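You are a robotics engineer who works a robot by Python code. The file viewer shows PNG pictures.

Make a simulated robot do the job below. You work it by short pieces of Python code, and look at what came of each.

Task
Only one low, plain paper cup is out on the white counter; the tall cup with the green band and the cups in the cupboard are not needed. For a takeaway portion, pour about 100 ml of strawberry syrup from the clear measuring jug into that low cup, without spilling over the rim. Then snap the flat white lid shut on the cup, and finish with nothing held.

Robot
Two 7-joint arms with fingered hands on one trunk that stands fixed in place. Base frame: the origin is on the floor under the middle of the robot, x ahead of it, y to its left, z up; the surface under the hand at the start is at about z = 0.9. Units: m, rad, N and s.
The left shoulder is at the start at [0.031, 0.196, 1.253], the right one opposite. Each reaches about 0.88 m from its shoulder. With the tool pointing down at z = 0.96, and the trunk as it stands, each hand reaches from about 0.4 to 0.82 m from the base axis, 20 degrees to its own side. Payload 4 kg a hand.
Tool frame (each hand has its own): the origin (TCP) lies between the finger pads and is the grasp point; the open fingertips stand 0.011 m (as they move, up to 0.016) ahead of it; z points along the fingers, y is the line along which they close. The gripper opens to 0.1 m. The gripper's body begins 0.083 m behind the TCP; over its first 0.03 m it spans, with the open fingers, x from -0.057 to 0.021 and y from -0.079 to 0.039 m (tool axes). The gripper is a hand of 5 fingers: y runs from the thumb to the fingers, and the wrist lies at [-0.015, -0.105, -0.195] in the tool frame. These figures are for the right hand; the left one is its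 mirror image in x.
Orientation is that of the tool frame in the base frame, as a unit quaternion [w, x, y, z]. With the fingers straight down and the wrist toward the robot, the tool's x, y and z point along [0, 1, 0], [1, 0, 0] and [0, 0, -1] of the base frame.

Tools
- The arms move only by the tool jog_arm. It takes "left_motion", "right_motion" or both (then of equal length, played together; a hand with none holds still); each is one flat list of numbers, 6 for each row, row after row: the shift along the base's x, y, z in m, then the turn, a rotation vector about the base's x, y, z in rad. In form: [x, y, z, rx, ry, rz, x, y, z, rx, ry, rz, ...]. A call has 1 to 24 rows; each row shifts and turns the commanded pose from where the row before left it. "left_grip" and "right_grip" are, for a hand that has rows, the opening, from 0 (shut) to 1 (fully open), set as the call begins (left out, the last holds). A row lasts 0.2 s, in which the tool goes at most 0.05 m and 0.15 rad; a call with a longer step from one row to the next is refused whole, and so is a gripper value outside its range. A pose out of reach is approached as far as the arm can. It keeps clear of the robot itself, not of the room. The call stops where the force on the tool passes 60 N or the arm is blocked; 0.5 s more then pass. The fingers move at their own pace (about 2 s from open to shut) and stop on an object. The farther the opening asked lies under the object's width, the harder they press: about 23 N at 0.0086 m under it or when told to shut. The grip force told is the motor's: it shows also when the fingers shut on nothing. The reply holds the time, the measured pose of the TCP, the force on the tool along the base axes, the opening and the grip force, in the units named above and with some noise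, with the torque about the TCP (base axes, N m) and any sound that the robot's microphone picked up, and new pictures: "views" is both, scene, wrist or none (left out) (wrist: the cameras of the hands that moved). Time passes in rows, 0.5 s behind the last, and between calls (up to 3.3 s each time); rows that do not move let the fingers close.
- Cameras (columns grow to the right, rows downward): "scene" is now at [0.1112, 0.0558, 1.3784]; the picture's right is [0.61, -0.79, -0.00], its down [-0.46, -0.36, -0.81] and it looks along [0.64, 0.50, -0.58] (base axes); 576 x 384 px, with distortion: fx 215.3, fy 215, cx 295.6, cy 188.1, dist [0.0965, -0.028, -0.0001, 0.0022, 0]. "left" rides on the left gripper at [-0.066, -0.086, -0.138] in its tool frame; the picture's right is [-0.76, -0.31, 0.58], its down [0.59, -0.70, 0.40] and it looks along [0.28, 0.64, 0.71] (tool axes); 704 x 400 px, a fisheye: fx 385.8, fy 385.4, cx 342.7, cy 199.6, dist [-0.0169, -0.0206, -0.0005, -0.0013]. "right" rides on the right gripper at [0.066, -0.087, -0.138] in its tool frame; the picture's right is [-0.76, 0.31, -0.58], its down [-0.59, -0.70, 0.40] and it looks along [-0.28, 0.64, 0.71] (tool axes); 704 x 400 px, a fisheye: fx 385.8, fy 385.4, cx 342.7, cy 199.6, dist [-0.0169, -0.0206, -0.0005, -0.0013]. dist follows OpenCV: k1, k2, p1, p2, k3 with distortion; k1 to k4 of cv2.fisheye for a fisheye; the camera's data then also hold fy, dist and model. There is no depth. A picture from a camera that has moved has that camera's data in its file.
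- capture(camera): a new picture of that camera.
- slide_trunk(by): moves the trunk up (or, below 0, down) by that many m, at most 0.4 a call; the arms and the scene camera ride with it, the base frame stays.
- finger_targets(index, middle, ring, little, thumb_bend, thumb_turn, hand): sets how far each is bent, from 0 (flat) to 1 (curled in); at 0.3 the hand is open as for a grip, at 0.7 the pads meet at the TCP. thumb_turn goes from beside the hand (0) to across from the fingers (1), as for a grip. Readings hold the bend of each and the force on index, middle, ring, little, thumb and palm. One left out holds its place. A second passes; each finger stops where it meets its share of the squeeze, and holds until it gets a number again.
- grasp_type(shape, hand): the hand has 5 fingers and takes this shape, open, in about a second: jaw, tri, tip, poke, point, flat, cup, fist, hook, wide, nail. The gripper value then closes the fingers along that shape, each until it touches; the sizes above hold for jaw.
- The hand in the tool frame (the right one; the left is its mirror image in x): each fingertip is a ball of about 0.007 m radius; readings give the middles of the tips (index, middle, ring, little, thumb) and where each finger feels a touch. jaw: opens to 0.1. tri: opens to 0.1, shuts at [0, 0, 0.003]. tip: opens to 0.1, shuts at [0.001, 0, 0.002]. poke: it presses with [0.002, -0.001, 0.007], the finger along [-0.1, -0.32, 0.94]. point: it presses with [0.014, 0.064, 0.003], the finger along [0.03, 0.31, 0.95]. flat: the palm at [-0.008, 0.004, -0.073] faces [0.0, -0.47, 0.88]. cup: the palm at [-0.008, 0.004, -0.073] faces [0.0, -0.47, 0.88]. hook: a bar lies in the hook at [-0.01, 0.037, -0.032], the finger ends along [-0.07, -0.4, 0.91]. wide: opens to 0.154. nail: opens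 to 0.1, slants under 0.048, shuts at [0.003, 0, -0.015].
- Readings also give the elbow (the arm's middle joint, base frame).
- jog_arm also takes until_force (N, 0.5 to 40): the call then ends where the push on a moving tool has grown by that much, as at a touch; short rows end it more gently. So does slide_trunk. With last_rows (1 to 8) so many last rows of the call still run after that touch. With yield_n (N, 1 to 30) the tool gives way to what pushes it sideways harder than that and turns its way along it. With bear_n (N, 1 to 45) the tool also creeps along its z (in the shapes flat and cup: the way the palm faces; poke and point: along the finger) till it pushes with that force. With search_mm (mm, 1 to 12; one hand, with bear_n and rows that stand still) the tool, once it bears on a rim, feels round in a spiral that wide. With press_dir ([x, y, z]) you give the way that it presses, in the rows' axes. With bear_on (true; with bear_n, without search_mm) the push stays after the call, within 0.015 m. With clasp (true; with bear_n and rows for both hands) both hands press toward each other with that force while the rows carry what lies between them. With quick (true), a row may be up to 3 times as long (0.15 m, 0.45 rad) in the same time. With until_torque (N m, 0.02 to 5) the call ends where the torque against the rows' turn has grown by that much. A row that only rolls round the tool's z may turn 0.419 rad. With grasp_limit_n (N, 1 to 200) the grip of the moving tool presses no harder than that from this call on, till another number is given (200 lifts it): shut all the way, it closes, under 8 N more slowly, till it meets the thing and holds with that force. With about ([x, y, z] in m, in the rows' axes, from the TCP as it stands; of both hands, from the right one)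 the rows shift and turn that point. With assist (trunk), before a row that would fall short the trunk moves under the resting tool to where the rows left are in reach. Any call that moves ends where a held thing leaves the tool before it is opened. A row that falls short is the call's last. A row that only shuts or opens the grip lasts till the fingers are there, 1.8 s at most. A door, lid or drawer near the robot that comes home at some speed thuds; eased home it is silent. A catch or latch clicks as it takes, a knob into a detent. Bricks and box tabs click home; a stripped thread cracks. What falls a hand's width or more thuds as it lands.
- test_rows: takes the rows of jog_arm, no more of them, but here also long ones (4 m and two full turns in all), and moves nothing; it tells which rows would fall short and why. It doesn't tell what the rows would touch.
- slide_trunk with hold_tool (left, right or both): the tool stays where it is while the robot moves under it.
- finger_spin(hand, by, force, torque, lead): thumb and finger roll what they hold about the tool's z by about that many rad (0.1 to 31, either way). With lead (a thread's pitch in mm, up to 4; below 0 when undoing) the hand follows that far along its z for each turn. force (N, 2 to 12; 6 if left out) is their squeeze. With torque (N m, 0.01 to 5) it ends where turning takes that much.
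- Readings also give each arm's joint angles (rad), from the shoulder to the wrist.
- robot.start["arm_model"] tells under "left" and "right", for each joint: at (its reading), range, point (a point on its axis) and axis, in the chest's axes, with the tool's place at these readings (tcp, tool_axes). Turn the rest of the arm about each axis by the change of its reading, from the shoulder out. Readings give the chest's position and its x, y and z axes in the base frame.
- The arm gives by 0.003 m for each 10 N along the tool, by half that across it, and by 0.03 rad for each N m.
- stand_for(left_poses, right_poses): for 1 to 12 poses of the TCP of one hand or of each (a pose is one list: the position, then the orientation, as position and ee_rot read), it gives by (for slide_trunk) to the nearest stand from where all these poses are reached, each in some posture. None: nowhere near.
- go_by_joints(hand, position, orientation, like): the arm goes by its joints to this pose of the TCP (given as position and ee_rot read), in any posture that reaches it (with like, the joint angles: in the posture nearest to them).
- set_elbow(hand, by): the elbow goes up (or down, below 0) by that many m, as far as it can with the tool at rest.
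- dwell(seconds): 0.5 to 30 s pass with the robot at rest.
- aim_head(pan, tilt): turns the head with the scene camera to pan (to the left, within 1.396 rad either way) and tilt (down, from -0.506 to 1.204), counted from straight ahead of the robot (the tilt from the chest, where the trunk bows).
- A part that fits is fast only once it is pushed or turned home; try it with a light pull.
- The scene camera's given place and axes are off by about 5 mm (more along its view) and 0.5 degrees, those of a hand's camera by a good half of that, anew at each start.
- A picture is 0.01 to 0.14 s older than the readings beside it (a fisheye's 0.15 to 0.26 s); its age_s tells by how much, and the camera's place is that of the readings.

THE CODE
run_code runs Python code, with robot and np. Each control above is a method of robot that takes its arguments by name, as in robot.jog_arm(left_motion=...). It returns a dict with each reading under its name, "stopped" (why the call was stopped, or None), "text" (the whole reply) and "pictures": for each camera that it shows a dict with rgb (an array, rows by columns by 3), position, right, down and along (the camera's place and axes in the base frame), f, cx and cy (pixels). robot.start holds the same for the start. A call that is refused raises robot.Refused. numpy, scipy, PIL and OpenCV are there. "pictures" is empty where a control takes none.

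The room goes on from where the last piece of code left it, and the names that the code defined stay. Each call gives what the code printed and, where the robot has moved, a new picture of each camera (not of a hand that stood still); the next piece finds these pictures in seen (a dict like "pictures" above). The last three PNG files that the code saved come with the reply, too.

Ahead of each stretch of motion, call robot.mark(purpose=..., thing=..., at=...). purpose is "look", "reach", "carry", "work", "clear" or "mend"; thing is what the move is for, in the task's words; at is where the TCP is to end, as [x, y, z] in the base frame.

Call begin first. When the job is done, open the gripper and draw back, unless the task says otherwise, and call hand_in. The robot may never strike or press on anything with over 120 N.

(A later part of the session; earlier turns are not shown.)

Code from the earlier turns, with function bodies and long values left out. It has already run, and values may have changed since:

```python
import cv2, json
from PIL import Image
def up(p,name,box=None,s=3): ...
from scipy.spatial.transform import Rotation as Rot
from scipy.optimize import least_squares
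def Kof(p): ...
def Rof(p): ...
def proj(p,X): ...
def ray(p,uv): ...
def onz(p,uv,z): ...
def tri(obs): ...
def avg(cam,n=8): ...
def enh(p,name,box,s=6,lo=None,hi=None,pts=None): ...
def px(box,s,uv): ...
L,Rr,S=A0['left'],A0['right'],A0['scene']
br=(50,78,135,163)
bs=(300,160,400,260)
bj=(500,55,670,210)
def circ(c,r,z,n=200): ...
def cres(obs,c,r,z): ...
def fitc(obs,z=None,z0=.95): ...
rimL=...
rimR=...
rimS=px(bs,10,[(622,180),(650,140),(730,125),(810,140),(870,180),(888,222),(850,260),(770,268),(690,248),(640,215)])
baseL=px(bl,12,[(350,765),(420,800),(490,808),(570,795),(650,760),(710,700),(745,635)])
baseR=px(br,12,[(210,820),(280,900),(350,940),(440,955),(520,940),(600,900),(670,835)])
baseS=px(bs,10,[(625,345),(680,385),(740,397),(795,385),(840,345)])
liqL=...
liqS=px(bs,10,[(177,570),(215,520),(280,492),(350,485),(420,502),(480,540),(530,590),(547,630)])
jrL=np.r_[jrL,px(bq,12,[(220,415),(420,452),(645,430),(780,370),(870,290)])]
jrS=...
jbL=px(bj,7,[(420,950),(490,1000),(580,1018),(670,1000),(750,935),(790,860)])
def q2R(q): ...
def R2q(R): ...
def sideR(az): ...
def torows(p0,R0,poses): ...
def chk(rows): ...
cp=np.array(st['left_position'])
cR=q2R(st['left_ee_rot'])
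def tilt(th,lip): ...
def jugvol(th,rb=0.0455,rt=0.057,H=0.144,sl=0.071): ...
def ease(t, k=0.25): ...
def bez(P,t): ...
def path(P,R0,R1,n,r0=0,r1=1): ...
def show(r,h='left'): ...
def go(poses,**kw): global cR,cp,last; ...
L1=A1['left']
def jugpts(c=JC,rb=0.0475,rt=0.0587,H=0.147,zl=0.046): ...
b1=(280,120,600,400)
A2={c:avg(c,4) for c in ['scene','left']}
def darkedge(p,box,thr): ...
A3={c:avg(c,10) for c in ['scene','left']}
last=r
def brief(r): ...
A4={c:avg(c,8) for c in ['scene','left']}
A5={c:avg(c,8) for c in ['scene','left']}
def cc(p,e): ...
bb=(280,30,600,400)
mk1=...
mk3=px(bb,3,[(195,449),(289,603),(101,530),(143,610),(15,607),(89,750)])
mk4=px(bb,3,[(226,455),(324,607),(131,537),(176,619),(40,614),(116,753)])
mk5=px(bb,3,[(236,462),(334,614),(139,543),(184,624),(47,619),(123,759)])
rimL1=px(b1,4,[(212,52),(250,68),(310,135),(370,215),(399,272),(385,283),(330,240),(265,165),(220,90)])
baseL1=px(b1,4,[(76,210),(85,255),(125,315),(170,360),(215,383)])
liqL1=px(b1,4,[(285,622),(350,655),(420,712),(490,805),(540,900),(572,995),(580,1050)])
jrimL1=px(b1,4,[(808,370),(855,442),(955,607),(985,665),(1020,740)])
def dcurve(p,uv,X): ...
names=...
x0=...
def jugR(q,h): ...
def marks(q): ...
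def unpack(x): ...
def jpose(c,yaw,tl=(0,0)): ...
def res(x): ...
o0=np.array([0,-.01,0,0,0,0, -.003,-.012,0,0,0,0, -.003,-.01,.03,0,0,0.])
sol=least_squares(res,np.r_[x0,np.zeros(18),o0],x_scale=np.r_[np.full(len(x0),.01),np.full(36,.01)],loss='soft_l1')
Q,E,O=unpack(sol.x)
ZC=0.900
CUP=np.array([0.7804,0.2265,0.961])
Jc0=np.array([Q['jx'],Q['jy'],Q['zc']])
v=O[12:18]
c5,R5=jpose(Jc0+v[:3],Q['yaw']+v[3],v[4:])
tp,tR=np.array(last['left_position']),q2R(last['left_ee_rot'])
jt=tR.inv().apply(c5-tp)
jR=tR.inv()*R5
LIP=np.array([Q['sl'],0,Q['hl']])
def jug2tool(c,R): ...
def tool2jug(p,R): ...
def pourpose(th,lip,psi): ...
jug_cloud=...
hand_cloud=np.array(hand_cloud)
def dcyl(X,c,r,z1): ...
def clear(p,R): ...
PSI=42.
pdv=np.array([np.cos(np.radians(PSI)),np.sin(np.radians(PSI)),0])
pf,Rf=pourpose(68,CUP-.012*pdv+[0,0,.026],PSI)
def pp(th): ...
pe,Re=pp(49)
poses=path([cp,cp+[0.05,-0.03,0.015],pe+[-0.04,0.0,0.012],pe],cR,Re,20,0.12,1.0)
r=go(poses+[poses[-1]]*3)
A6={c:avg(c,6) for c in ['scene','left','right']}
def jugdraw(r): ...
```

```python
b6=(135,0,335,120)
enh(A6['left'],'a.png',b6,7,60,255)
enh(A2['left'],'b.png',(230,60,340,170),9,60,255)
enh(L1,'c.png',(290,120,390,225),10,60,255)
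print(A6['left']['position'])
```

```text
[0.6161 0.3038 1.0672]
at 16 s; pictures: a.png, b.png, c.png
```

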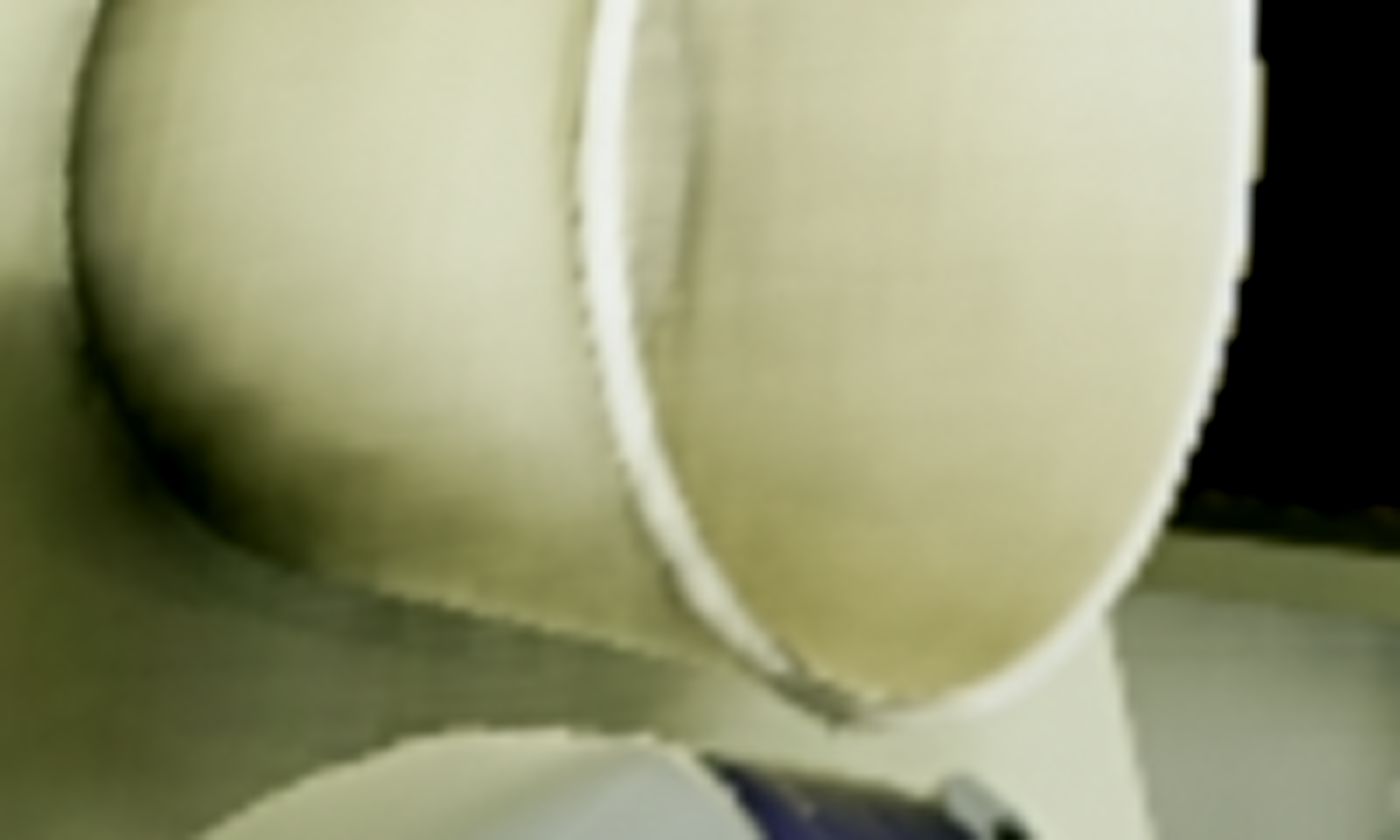

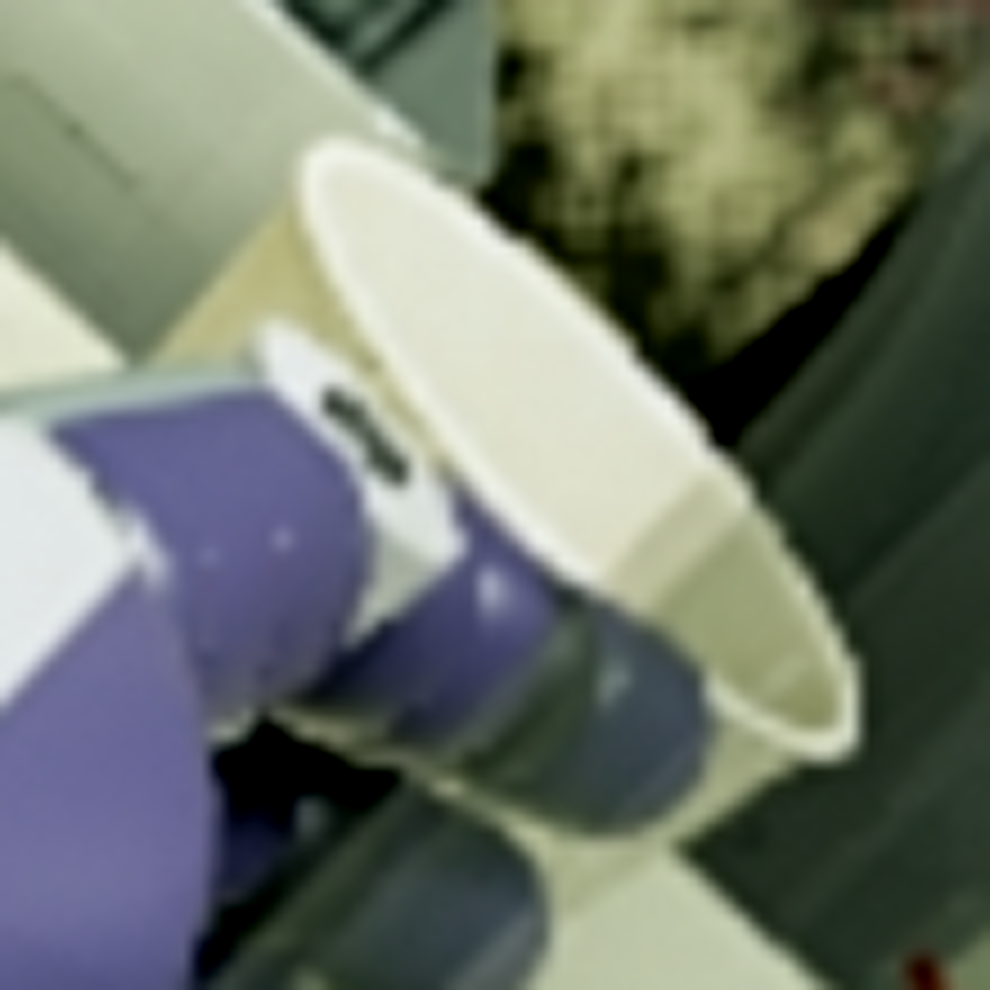

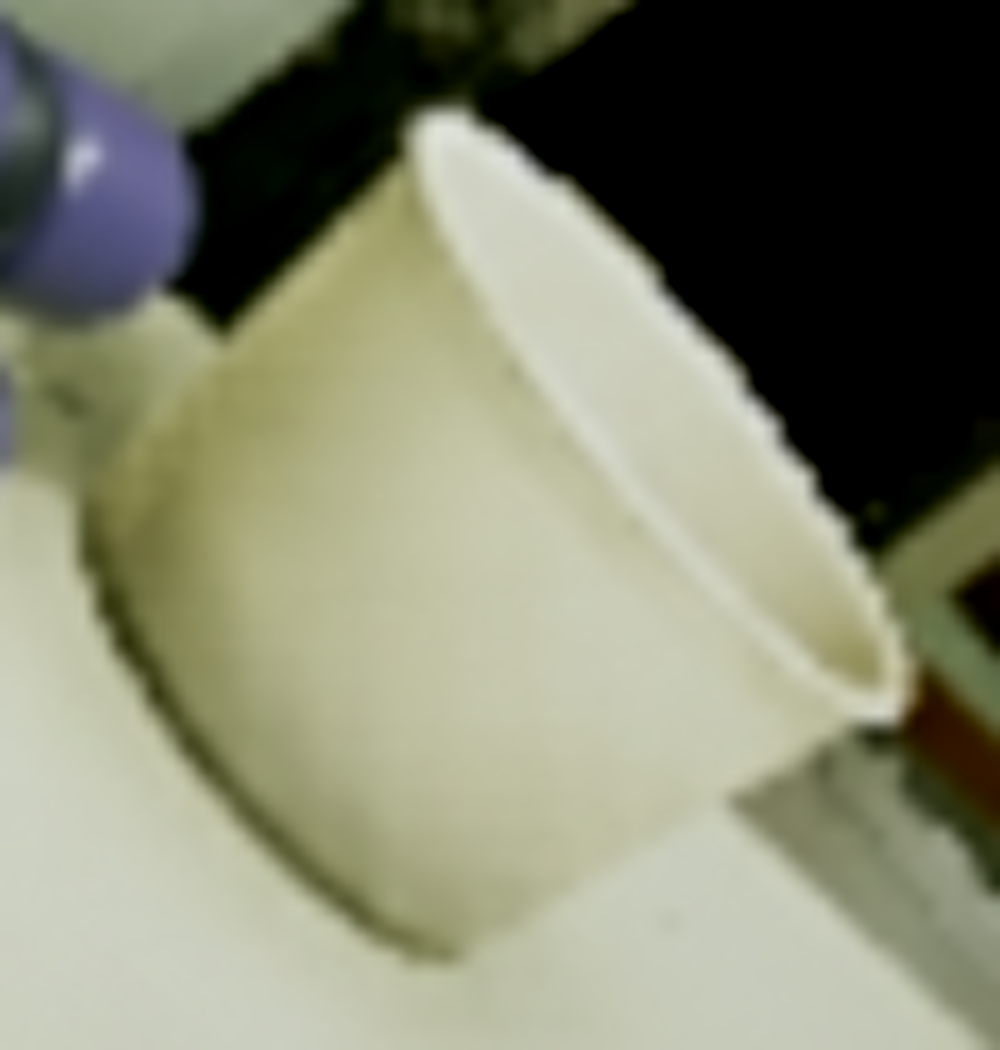

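```python
rim6=px(b6,7,[(617,10),(603,130),(603,250),(620,380),(655,500),(710,605),(775,668),(870,712),(950,708),(1030,670),(1110,595),(1170,490),(1212,360),(1238,220),(1246,100),(1244,10)])
base6=px(b6,7,[(97,10),(78,100),(73,200),(85,320),(120,420),(185,505),(260,558)])
floor6=px(b6,7,[(699,100),(698,170),(690,240),(672,320)])
wall6=px(b6,7,[(380,592),(500,620),(600,645),(680,665)])
rim2=px((230,60),9,[(310,180),(340,148),(400,170),(500,245),(620,345),(730,480),(810,600),(848,690),(835,745),(770,735),(720,700),(560,575),(470,475),(390,365),(330,260)])
rim1=px((290,120),10,[(420,150),(445,118),(500,150),(580,210),(660,290),(750,405),(830,530),(885,630),(893,690),(870,712),(810,675),(720,590),(620,485),(520,355),(450,235)])
base1=px((290,120),10,[(88,530),(110,610),(160,700),(230,790),(310,875),(390,940),(440,960)])
floorR=px(br,12,[(250,560),(290,478),(360,432),(450,412),(540,428),(620,465),(680,515)])
cviews=[(L,0,dict(rim=rimL,base=baseL)),(Rr,1,dict(rim=rimR,base=baseR,floor=floorR)),(S,2,dict(rim=rimS,base=baseS)),(L1,0,dict(rim=rim1,base=base1)),(A2['left'],0,dict(rim=rim2)),(A6['left'],0,dict(rim=rim6,base=base6,floor=floor6))]
def cres2(x,views):
    cx,cy,cr,cz,cb,zc,zf=x[:7]; e=x[7:25].reshape(3,6); d=x[25:].reshape(-1,6); out=[]
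    C=dict(rim=circ((cx,cy),cr,cz),base=circ((cx,cy),cb,zc),floor=circ((cx,cy),cb-.0006+(cr-.0015-cb)*(zf-zc)/(cz-zc),zf))
    for (p,k,ob),dd in zip(views,d):
        q=cc(cc(p,e[k]),dd)
        for n,uv in ob.items(): out.append(dcurve(q,uv,C[n])/(0.5 if n=='rim' else 0.9))
    out+= [(e[:2,:3]/.0025).ravel(),(e[:2,3:]/.004).ravel(),e[2,:3]/.005,e[2,3:]/.008,(d[:,:3]/.0005).ravel(),(d[:,3:]/.002).ravel()]
    return np.concatenate(out)
x=np.r_[.7804,.2265,.0437,.961,.035,.9,.904,np.zeros(18+6*len(cviews))]
sc=least_squares(cres2,x,args=(cviews,),x_scale=.01,loss='soft_l1'); print(sc.x[:7]); E2=sc.x[7:25].reshape(3,6); print(E2); print(sc.x[25:].reshape(-1,6)); print(np.std(sc.fun),np.abs(sc.fun).max())
cov=np.linalg.inv(sc.jac.T@sc.jac); print('sd',np.sqrt(np.diag(cov))[:13])
cx,cy,cr,cz,cb,zc,zf=sc.x[:7]
def rin(z): return cb-.0006+(cr-.0015-cb)*(z-zc)/(cz-zc)
def cupvol(z):
    zz=np.linspace(zf,z,100); return (np.pi*rin(zz)**2).mean()*(z-zf)*1e6
for z in np.arange(zf,cz+.001,.004): print(round(z,4),round(cz-z,4),round(cupvol(z)))
q6=cc(cc(A6['left'],E2[0]),sc.x[25:].reshape(-1,6)[5])
enh(q6,'a.png',b6,7,60,255,pts=[circ((cx,cy),cr,cz),circ((cx,cy),cb,zc),circ((cx,cy),rin(zf),zf)])
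```

```text
[0.7769 0.2286 0.0436 0.9605 0.0366 0.9014 0.9068]
[[ 0.0013 -0.0004  0.0046  0.0042  0.0011  0.0018]
 [-0.0002  0.0002 -0.0046  0.001   0.0022  0.0016]
 [-0.0006  0.0009  0.0011  0.0047  0.0027 -0.0016]]
[[ 0.0001  0.0001 -0.      0.0002 -0.0015 -0.0008]
 [-0.      0.     -0.0001  0.0003  0.0005  0.0004]
 [-0.      0.      0.      0.0003  0.0002 -0.0001]
 [ 0.      0.0002  0.      0.0024 -0.0001  0.0004]
 [-0.0003 -0.0004 -0.0001 -0.0024  0.0042  0.0007]
 [ 0.0001  0.0001  0.0002  0.0005 -0.0003  0.0001]]
0.6404458337141957 2.6536106318911337
sd [0.002  0.0013 0.0002 0.0013 0.0005 0.0015 0.0015 0.0015 0.0015 0.0024 0.0038 0.0027 0.0028]
0.9068 0.0536 0
0.9108 0.0496 17
0.9148 0.0456 34
0.9188 0.0416 52
0.9228 0.0376 70
0.9268 0.0336 88
0.9308 0.0296 107
0.9348 0.0256 126
0.9388 0.0216 145
0.9428 0.0176 165
0.9468 0.0136 185
0.9508 0.0096 206
0.9548 0.0056 227
0.9588 0.0016 248
at 16 s; pictures: a.png
```

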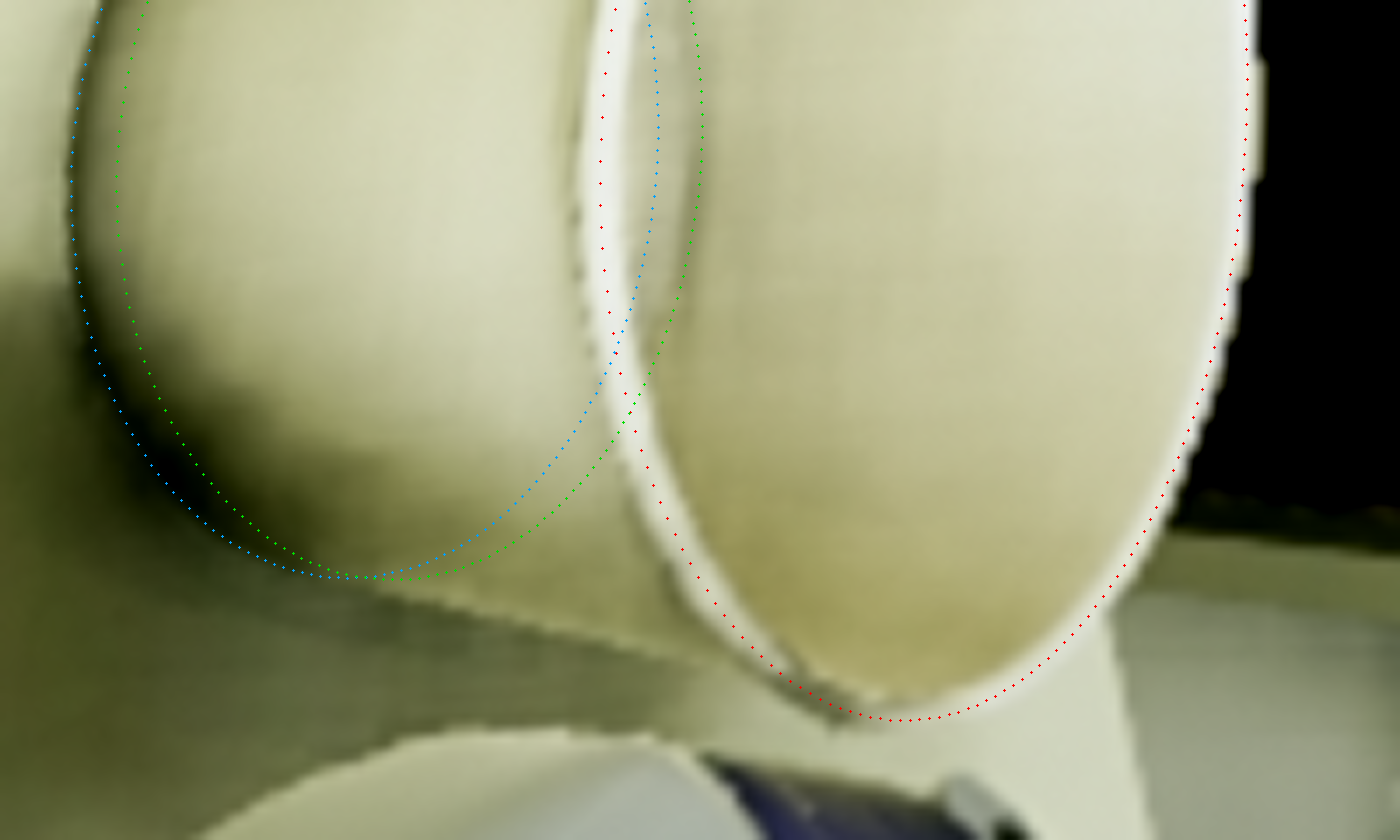

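```python
from scipy.ndimage import map_coordinates
CUP=np.array([0.7772,0.2292,0.961])
def level(p,dbg=False):
    q=cc(p,E2[0]); g=(p['f32'] if 'f32' in p else p['rgb'].astype(np.float32))[:,:,1]
    a0=np.arctan2(cy-q['position'][1],cx-q['position'][0]); zs=np.linspace(zf,cz-.006,200); out=[]
    for da in np.radians(np.arange(-30,31,4)):
        X=np.c_[cx+rin(zs)*np.cos(a0+da),cy+rin(zs)*np.sin(a0+da),zs]; U=proj(q,X)
        if U[:,1].min()<1: continue
        v=map_coordinates(g,[U[:,1],U[:,0]],order=1); k=np.where(v<100)[0]
        out.append(zs[k.max()] if len(k) else zf)
    out=np.array(out); z=np.median(out) if len(out) else np.nan
    if dbg: print(np.round([cupvol(o) for o in out]))
    return cupvol(z),z
TH=49.
def tilt_to(th,n,hold=0,**kw):
    global TH
    ths=TH+(th-TH)*ease(np.arange(1,n+1)/n) if n>3 else np.linspace(TH,th,n+1)[1:]
    poses=[pp(t) for t in ths]; poses+=[poses[-1]]*hold
    r=go(poses,views='wrist',**kw); TH=th
    v,z=level(r['pictures']['left'],True); print('t',r['t'],'th',TH,'vol',round(v,1),'F',r.get('left_mean force'),r['left_finger forces'],r['stopped']); return r,v
print(level(A6['left'],True))
robot.mark(purpose='work',thing='strawberry syrup, poured from the jug into the low cup',at=[float(v) for v in pp(61)[0]])
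r,v=tilt_to(58.0,10,4)
if v>80: r,v=tilt_to(50,4)
enh(r['pictures']['left'],'a.png',(135,0,450,240),4)
```

```text
[0. 0. 0. 0. 0. 0. 0. 0. 0. 0. 0. 0.]
(np.float64(0.0), np.float64(0.9068384264425152))
rows (14, np.float64(0.004170521129172804), np.float64(0.02094395102393223))
err [-0.0011 -0.0003  0.001 ] [0.0052 0.0045 0.001 ]
[0. 0. 0. 0. 0. 0. 0. 0. 0. 0.]
t 20.1 th 58.0 vol 0.0 F [-0.18, 0.01, -5.49] [9.5, 5.5, 4.3, 3.6, 17.4, 0.1] None
at 20 s; pictures: scene, left, a.png
```

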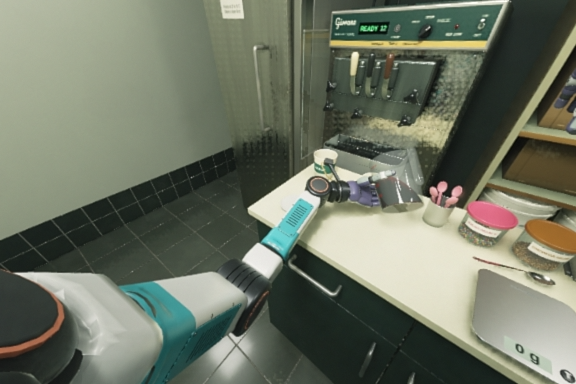

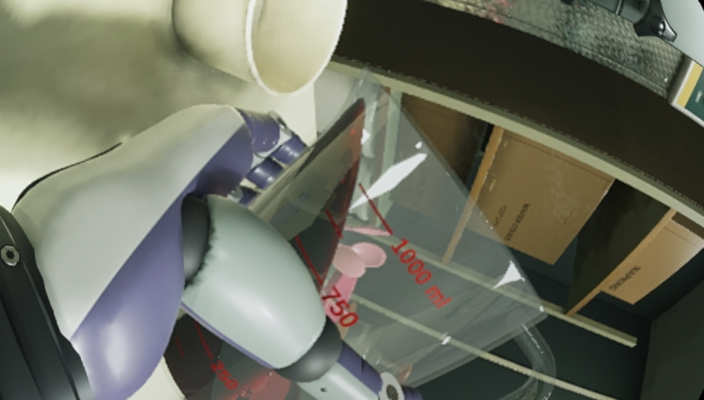

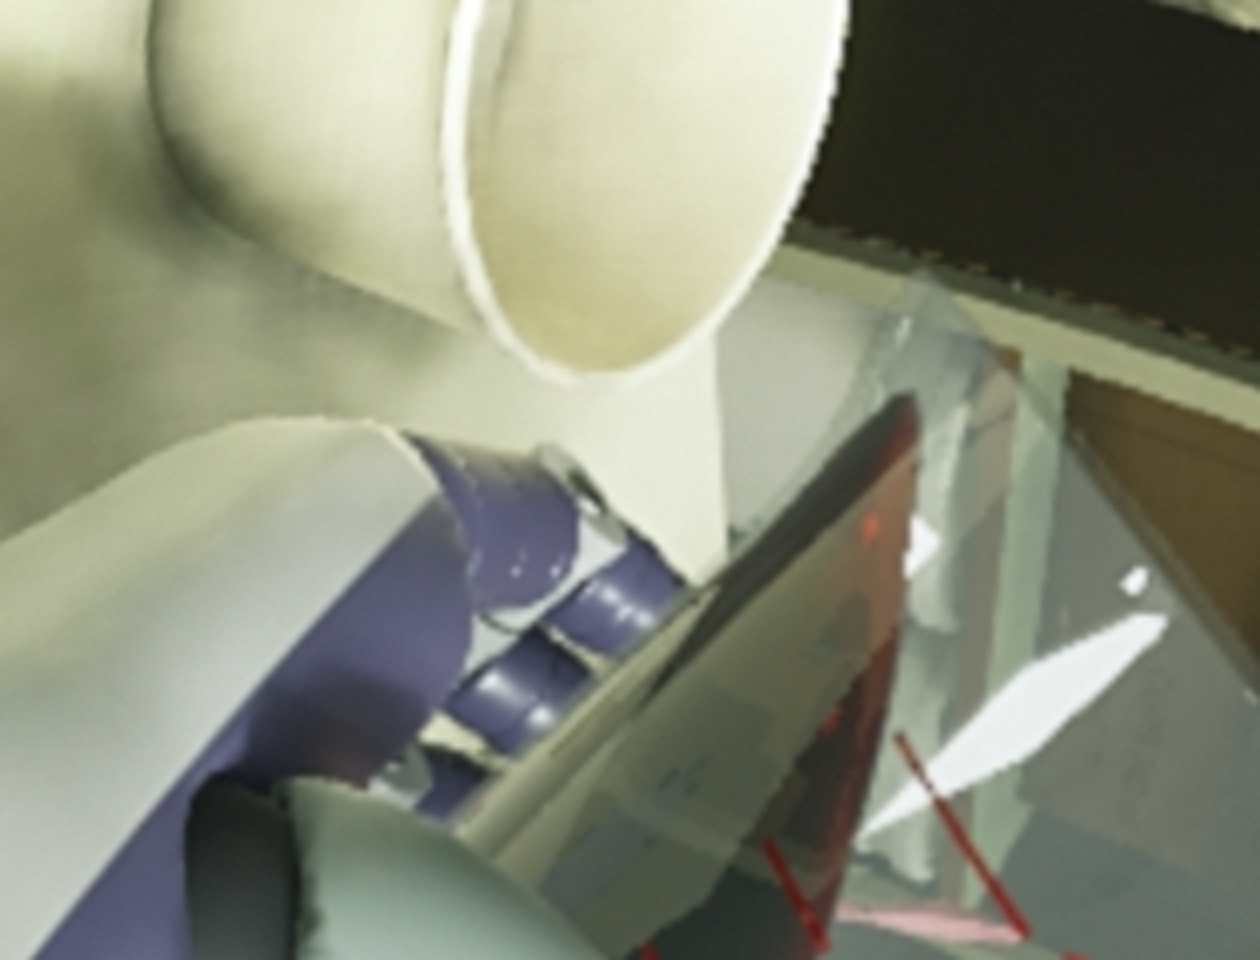

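```python
def pp(th):
    back=np.interp(th,[40,48,56,58,62,70],[.028,.022,.019,.0187,.015,.014]); hz=np.interp(th,[40,48,56,62,70],[.068,.055,.043,.040,.037])
    return pourpose(th,CUP-back*pdv+[0,0,hz],PSI)
for th in (60,62,64,68,72): print(th,clear(*pp(th)))
r,v=tilt_to(63.5,7,5)
if v>85: r,v=tilt_to(56,4)
enh(r['pictures']['left'],'a.png',(135,0,450,240),4)
```

```text
60 [0.0487 0.029  0.0363 0.0078 0.151  0.0258]
62 [0.0525 0.0313 0.0362 0.0074 0.1487 0.0259]
64 [0.0567 0.034  0.0369 0.0084 0.1476 0.026 ]
68 [0.0652 0.0396 0.0365 0.0102 0.1452 0.0261]
72 [0.0746 0.0462 0.0358 0.0127 0.1431 0.0264]
rows (12, np.float64(0.0018452898695792413), np.float64(0.018284401687559897))
err [-0.0015  0.0004  0.0022] [0.0024 0.0002 0.0039]
[ 11. 225. 225.  94.  10.   9.   9.   8.   9.]
t 22.6 th 63.5 vol 10.1 F [-0.27, 0.11, -5.14] [9.5, 5.5, 4.2, 3.3, 17.3, 0.1] None
at 23 s; pictures: scene, left, a.png
```

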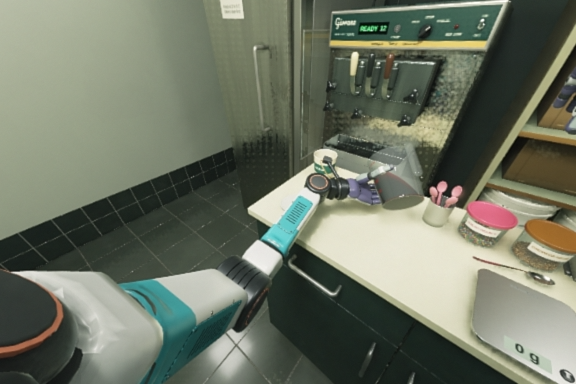

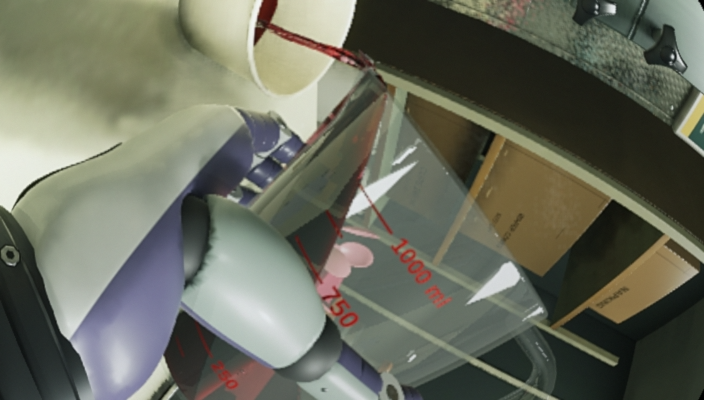

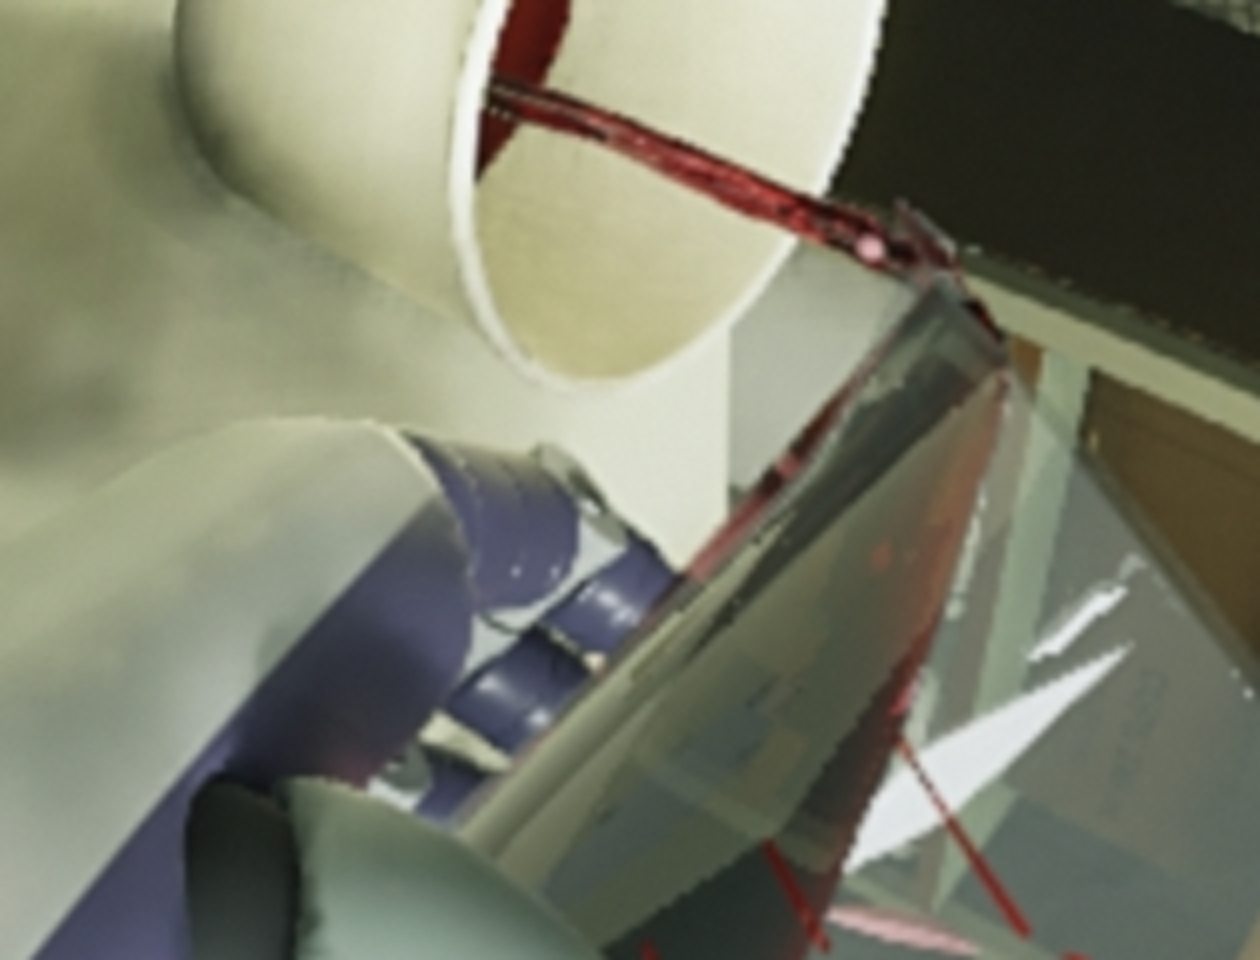

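```python
def level(p,dbg=False):
    q=cc(p,E2[0]); g=(p['f32'] if 'f32' in p else p['rgb'].astype(np.float32))[:,:,1]
    a0=np.arctan2(cy-q['position'][1],cx-q['position'][0]); zs=np.linspace(zf,cz-.006,200); out=[]
    for da in np.radians(np.arange(-42,20,3)):
        X=np.c_[cx+rin(zs)*np.cos(a0+da),cy+rin(zs)*np.sin(a0+da),zs]; U=proj(q,X); ok=U[:,1]>=1
        if ok[zs<0.936].sum()<40: continue
        v=map_coordinates(g,[np.maximum(U[:,1],0),U[:,0]],order=1); k=np.where((v<100)&ok)[0]
        if len(k): out.append(zs[k.max()])
    out=np.sort(out)
    if dbg: print(np.round([cupvol(o) for o in out]))
    if len(out)<3: return 0.,zf
    z=np.median(out[out<out[2]+0.002]); return cupvol(z),z
hist=[]; frames=[]
def step(th):
    global TH,cp,cR,last
    p,R=pp(th); rows=torows(cp,cR,[(p,R)]*3)
    r=robot.jog_arm(left_motion=rows,views='wrist'); cp,cR,TH,last=p,R,th,r
    v,z=level(r['pictures']['left']); hist.append((r['t'],th,v)); frames.append(r['pictures']['left']); return r,v
v=level(robot.capture(camera='left')['pictures']['left'],True)[0]; print('now',v)
rate=max((v-10)/3.3,0); nxt=TH
for i in range(30):
    if v+rate*1.25>=99: break
    r,v=step(nxt)
    if len(hist)>=2:
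        k=max(0,len(hist)-3); rate=max((hist[-1][2]-hist[k][2])/(hist[-1][0]-hist[k][0]),0)
    want=np.clip((100-v)/4.0,4,10)
    nxt=TH+float(np.clip((want-rate)*0.15,0,0.6))
    print(hist[-1],round(rate,1),r.get('left_mean force'),r['stopped'])
    if r['stopped'] or TH>72: break
r,v=tilt_to(54,4,4)
enh(frames[-1] if frames else r['pictures']['left'],'a.png',(135,0,450,240),3)
enh(r['pictures']['left'],'b.png',(135,0,450,240),4)
```

```text
[ 44.  44.  44.  44.  44.  44.  45.  45.  45.  46.  46.  46.  46.  47.  47. 225.]
now 45.368536215980576
(27.4, 63.5, np.float64(47.48770637820624)) 10.7 [-0.09, 0.03, -4.86] None
(29.0, 63.5, np.float64(54.94422179990583)) 4.7 [0.07, -0.02, -4.52] None
(29.7, 64.1, np.float64(44.31082456980265)) 0 [0.11, -0.3, -4.4] None
(30.8, 64.69999999999999, np.float64(52.807523067021386)) 0 [0.26, 0.2, -4.72] None
(31.5, 65.29999999999998, np.float64(51.74105490754217)) 4.1 [-0.22, 0.36, -4.29] None
(32.2, 65.89999999999998, np.float64(52.807523067021386)) 0.0 [0.16, 0.19, -4.59] None
(34.0, 66.49999999999997, np.float64(45.368536215980576)) 0 [-0.15, -0.34, -4.1] None
(34.7, 67.09999999999997, np.float64(47.48770637820624)) 0 [-0.22, -0.07, -4.11] None
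(35.6, 67.69999999999996, np.float64(47.48770637820624)) 1.3 [0.11, -0.45, -3.88] None
(36.6, 68.29999999999995, np.float64(53.34122730971532)) 3.1 [0.08, -0.01, -4.15] None
(37.3, 68.89999999999995, np.float64(52.807523067021386)) 3.1 [0.06, -0.2, -4.25] None
(38.0, 69.49999999999994, np.float64(47.48770637820624)) 0 [-0.22, -0.04, -4.02] None
(39.1, 70.09999999999994, np.float64(48.54916637463944)) 0 [0.11, 0.02, -3.89] None
(39.7, 70.69999999999993, np.float64(43.254360893322875)) 0 [-0.05, -0.14, -3.97] None
(40.6, 71.29999999999993, np.float64(57.085942019314295)) 5.7 [0.01, -0.15, -2.96] None
(41.7, 71.89999999999992, np.float64(51.74105490754217)) 4.2 [-0.24, -0.05, -2.95] None
(42.4, 72.49999999999991, np.float64(45.368536215980576)) 0 [-0.04, -0.27, -3.22] None
rows (8, np.float64(0.009570666843519988), np.float64(0.10762863720631692))
err [-0.0016  0.0006  0.0009] [ 0.0024  0.0035 -0.0031]
[44. 44. 44. 44. 45. 45. 45. 45. 45. 45. 45. 46. 46. 46. 46. 46. 46. 46. 47. 47.]
t 44.7 th 54 vol 45.4 F [0.17, -0.2, -2.78] [9.3, 5.5, 4.1, 0.0, 16.6, 0.1] None
at 45 s; pictures: scene, left, a.png, b.png
```

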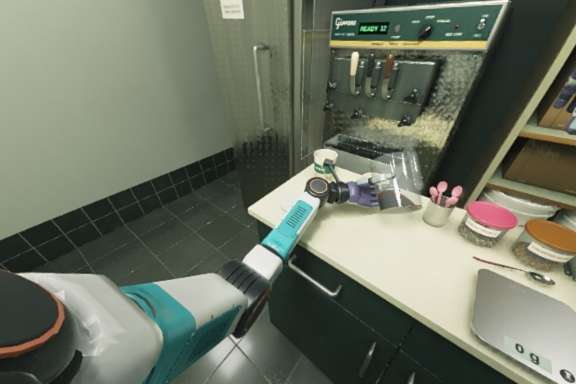

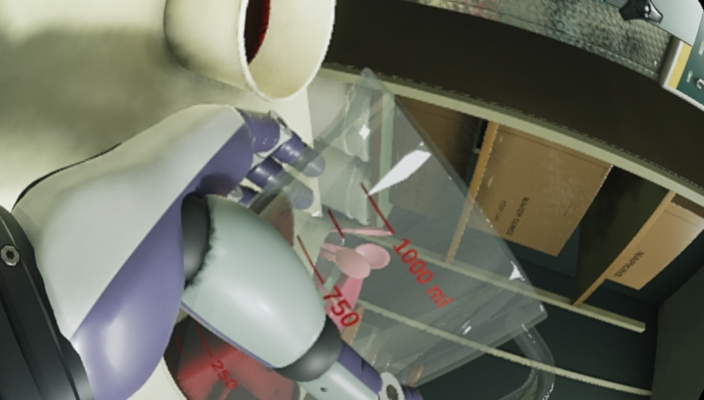

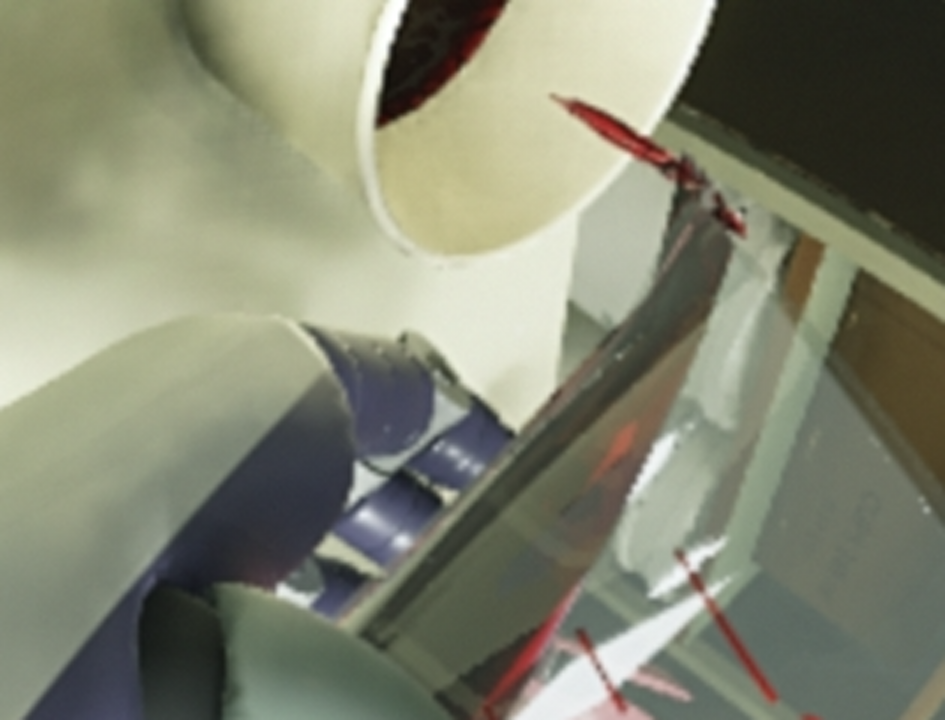

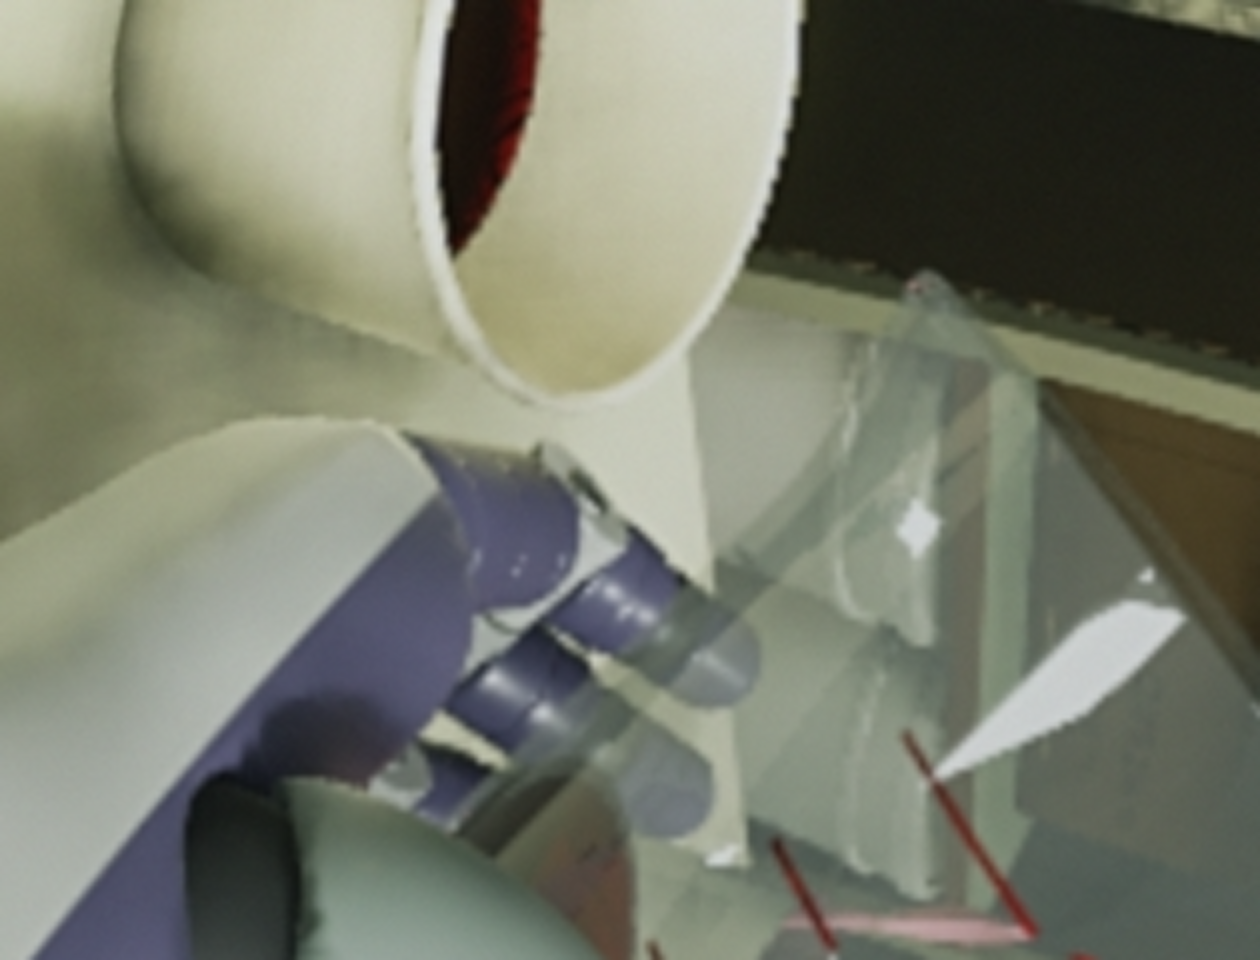

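```python
A7={c:avg(c,6) for c in ['scene','left','right']}
enh(A7['right'],'a.png',(0,20,300,330),4)
enh(A7['scene'],'b.png',(240,120,480,320),5)
ims=[cv2.resize(np.ascontiguousarray(f['rgb'][0:150,150:420]),None,fx=1.4,fy=1.4) for f in frames]
while len(ims)%4: ims.append(np.zeros_like(ims[0]))
Image.fromarray(np.vstack([np.hstack(ims[i:i+4]) for i in range(0,len(ims),4)])).save('c.png')
print(last['text'])
```

```text
t: 44.7
left_position: [0.6935, 0.1569, 1.0267]
left_ee_rot: [-0.451, -0.078, -0.528, 0.715]
left_ft_force: [-0.4, -0.5, -2.8]
left_mean force: [0.17, -0.2, -2.78]
left_moment: [0.05, -0.07, -0.01]
left_grip_width: 0.1123
left_grip_force: 17.3
left_shape: fingers
left_bend: [0.27, 0.31, 0.27, 0.27, 0.06, 0.98]
left_finger forces: [9.3, 5.5, 4.1, 0.0, 16.6, 0.1]
left_fingertips: [[-0.0058, 0.063, -0.0058], [0.0106, 0.0565, 0.0018], [0.029, 0.0622, -0.002], [0.0445, 0.0558, -0.022], [0.0006, -0.0649, 0.0015]]
left_touch: [[-0.0074, 0.0534, -0.0243], [0.0117, 0.0521, -0.0003], [0.0279, 0.0475, -0.0231], -, [-0.001, -0.0587, -0.0084]]
left_joint angles: [0.552, 0.229, 0.024, 1.229, 1.513, -0.883, 1.241]
left_elbow: [0.2236, 0.2776, 0.9753]
right_position: [0.6234, -0.0433, 1.2646]
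right_ee_rot: [0.0, 0.707, 0.707, 0.0]
right_ft_force: [0.4, -0.3, 0.2]
right_mean force: [-0.11, 0.14, 0.12]
right_moment: [0.0, 0.02, 0.0]
right_grip_width: 0.1
right_grip_force: 0.1
right_shape: jaw
right_bend: [0.3, 0.3, 0.3, 0.3, 0.3, 0.98]
right_finger forces: [0.1, 0.0, 0.0, 0.0, 0.0, 0.1]
right_fingertips: [[0.0063, 0.0548, 0.0003], [-0.011, 0.0569, 0.0044], [-0.0282, 0.0577, -0.0002], [-0.0427, 0.0527, -0.0209], [-0.0004, -0.0585, 0.0027]]
right_joint angles: [1.564, 0.239, -0.824, 1.388, 0.775, -1.871, 0.759]
right_elbow: [0.37, -0.2547, 1.2593]
left joints allow a turn about the tool's z of: [1.396, -1.047]
trunk travel left (down, up): [-0.45, 0.297]
chest position: [0.0111, 0.0001, 1.2525]
chest axes: [[0.9993, 0.0002, -0.0371], [-0.0002, 1.0, -0.0001], [0.0371, 0.0001, 0.9993]]
head pan, tilt: [0.66, 0.62]
at 47 s; pictures: a.png, b.png, c.png
```

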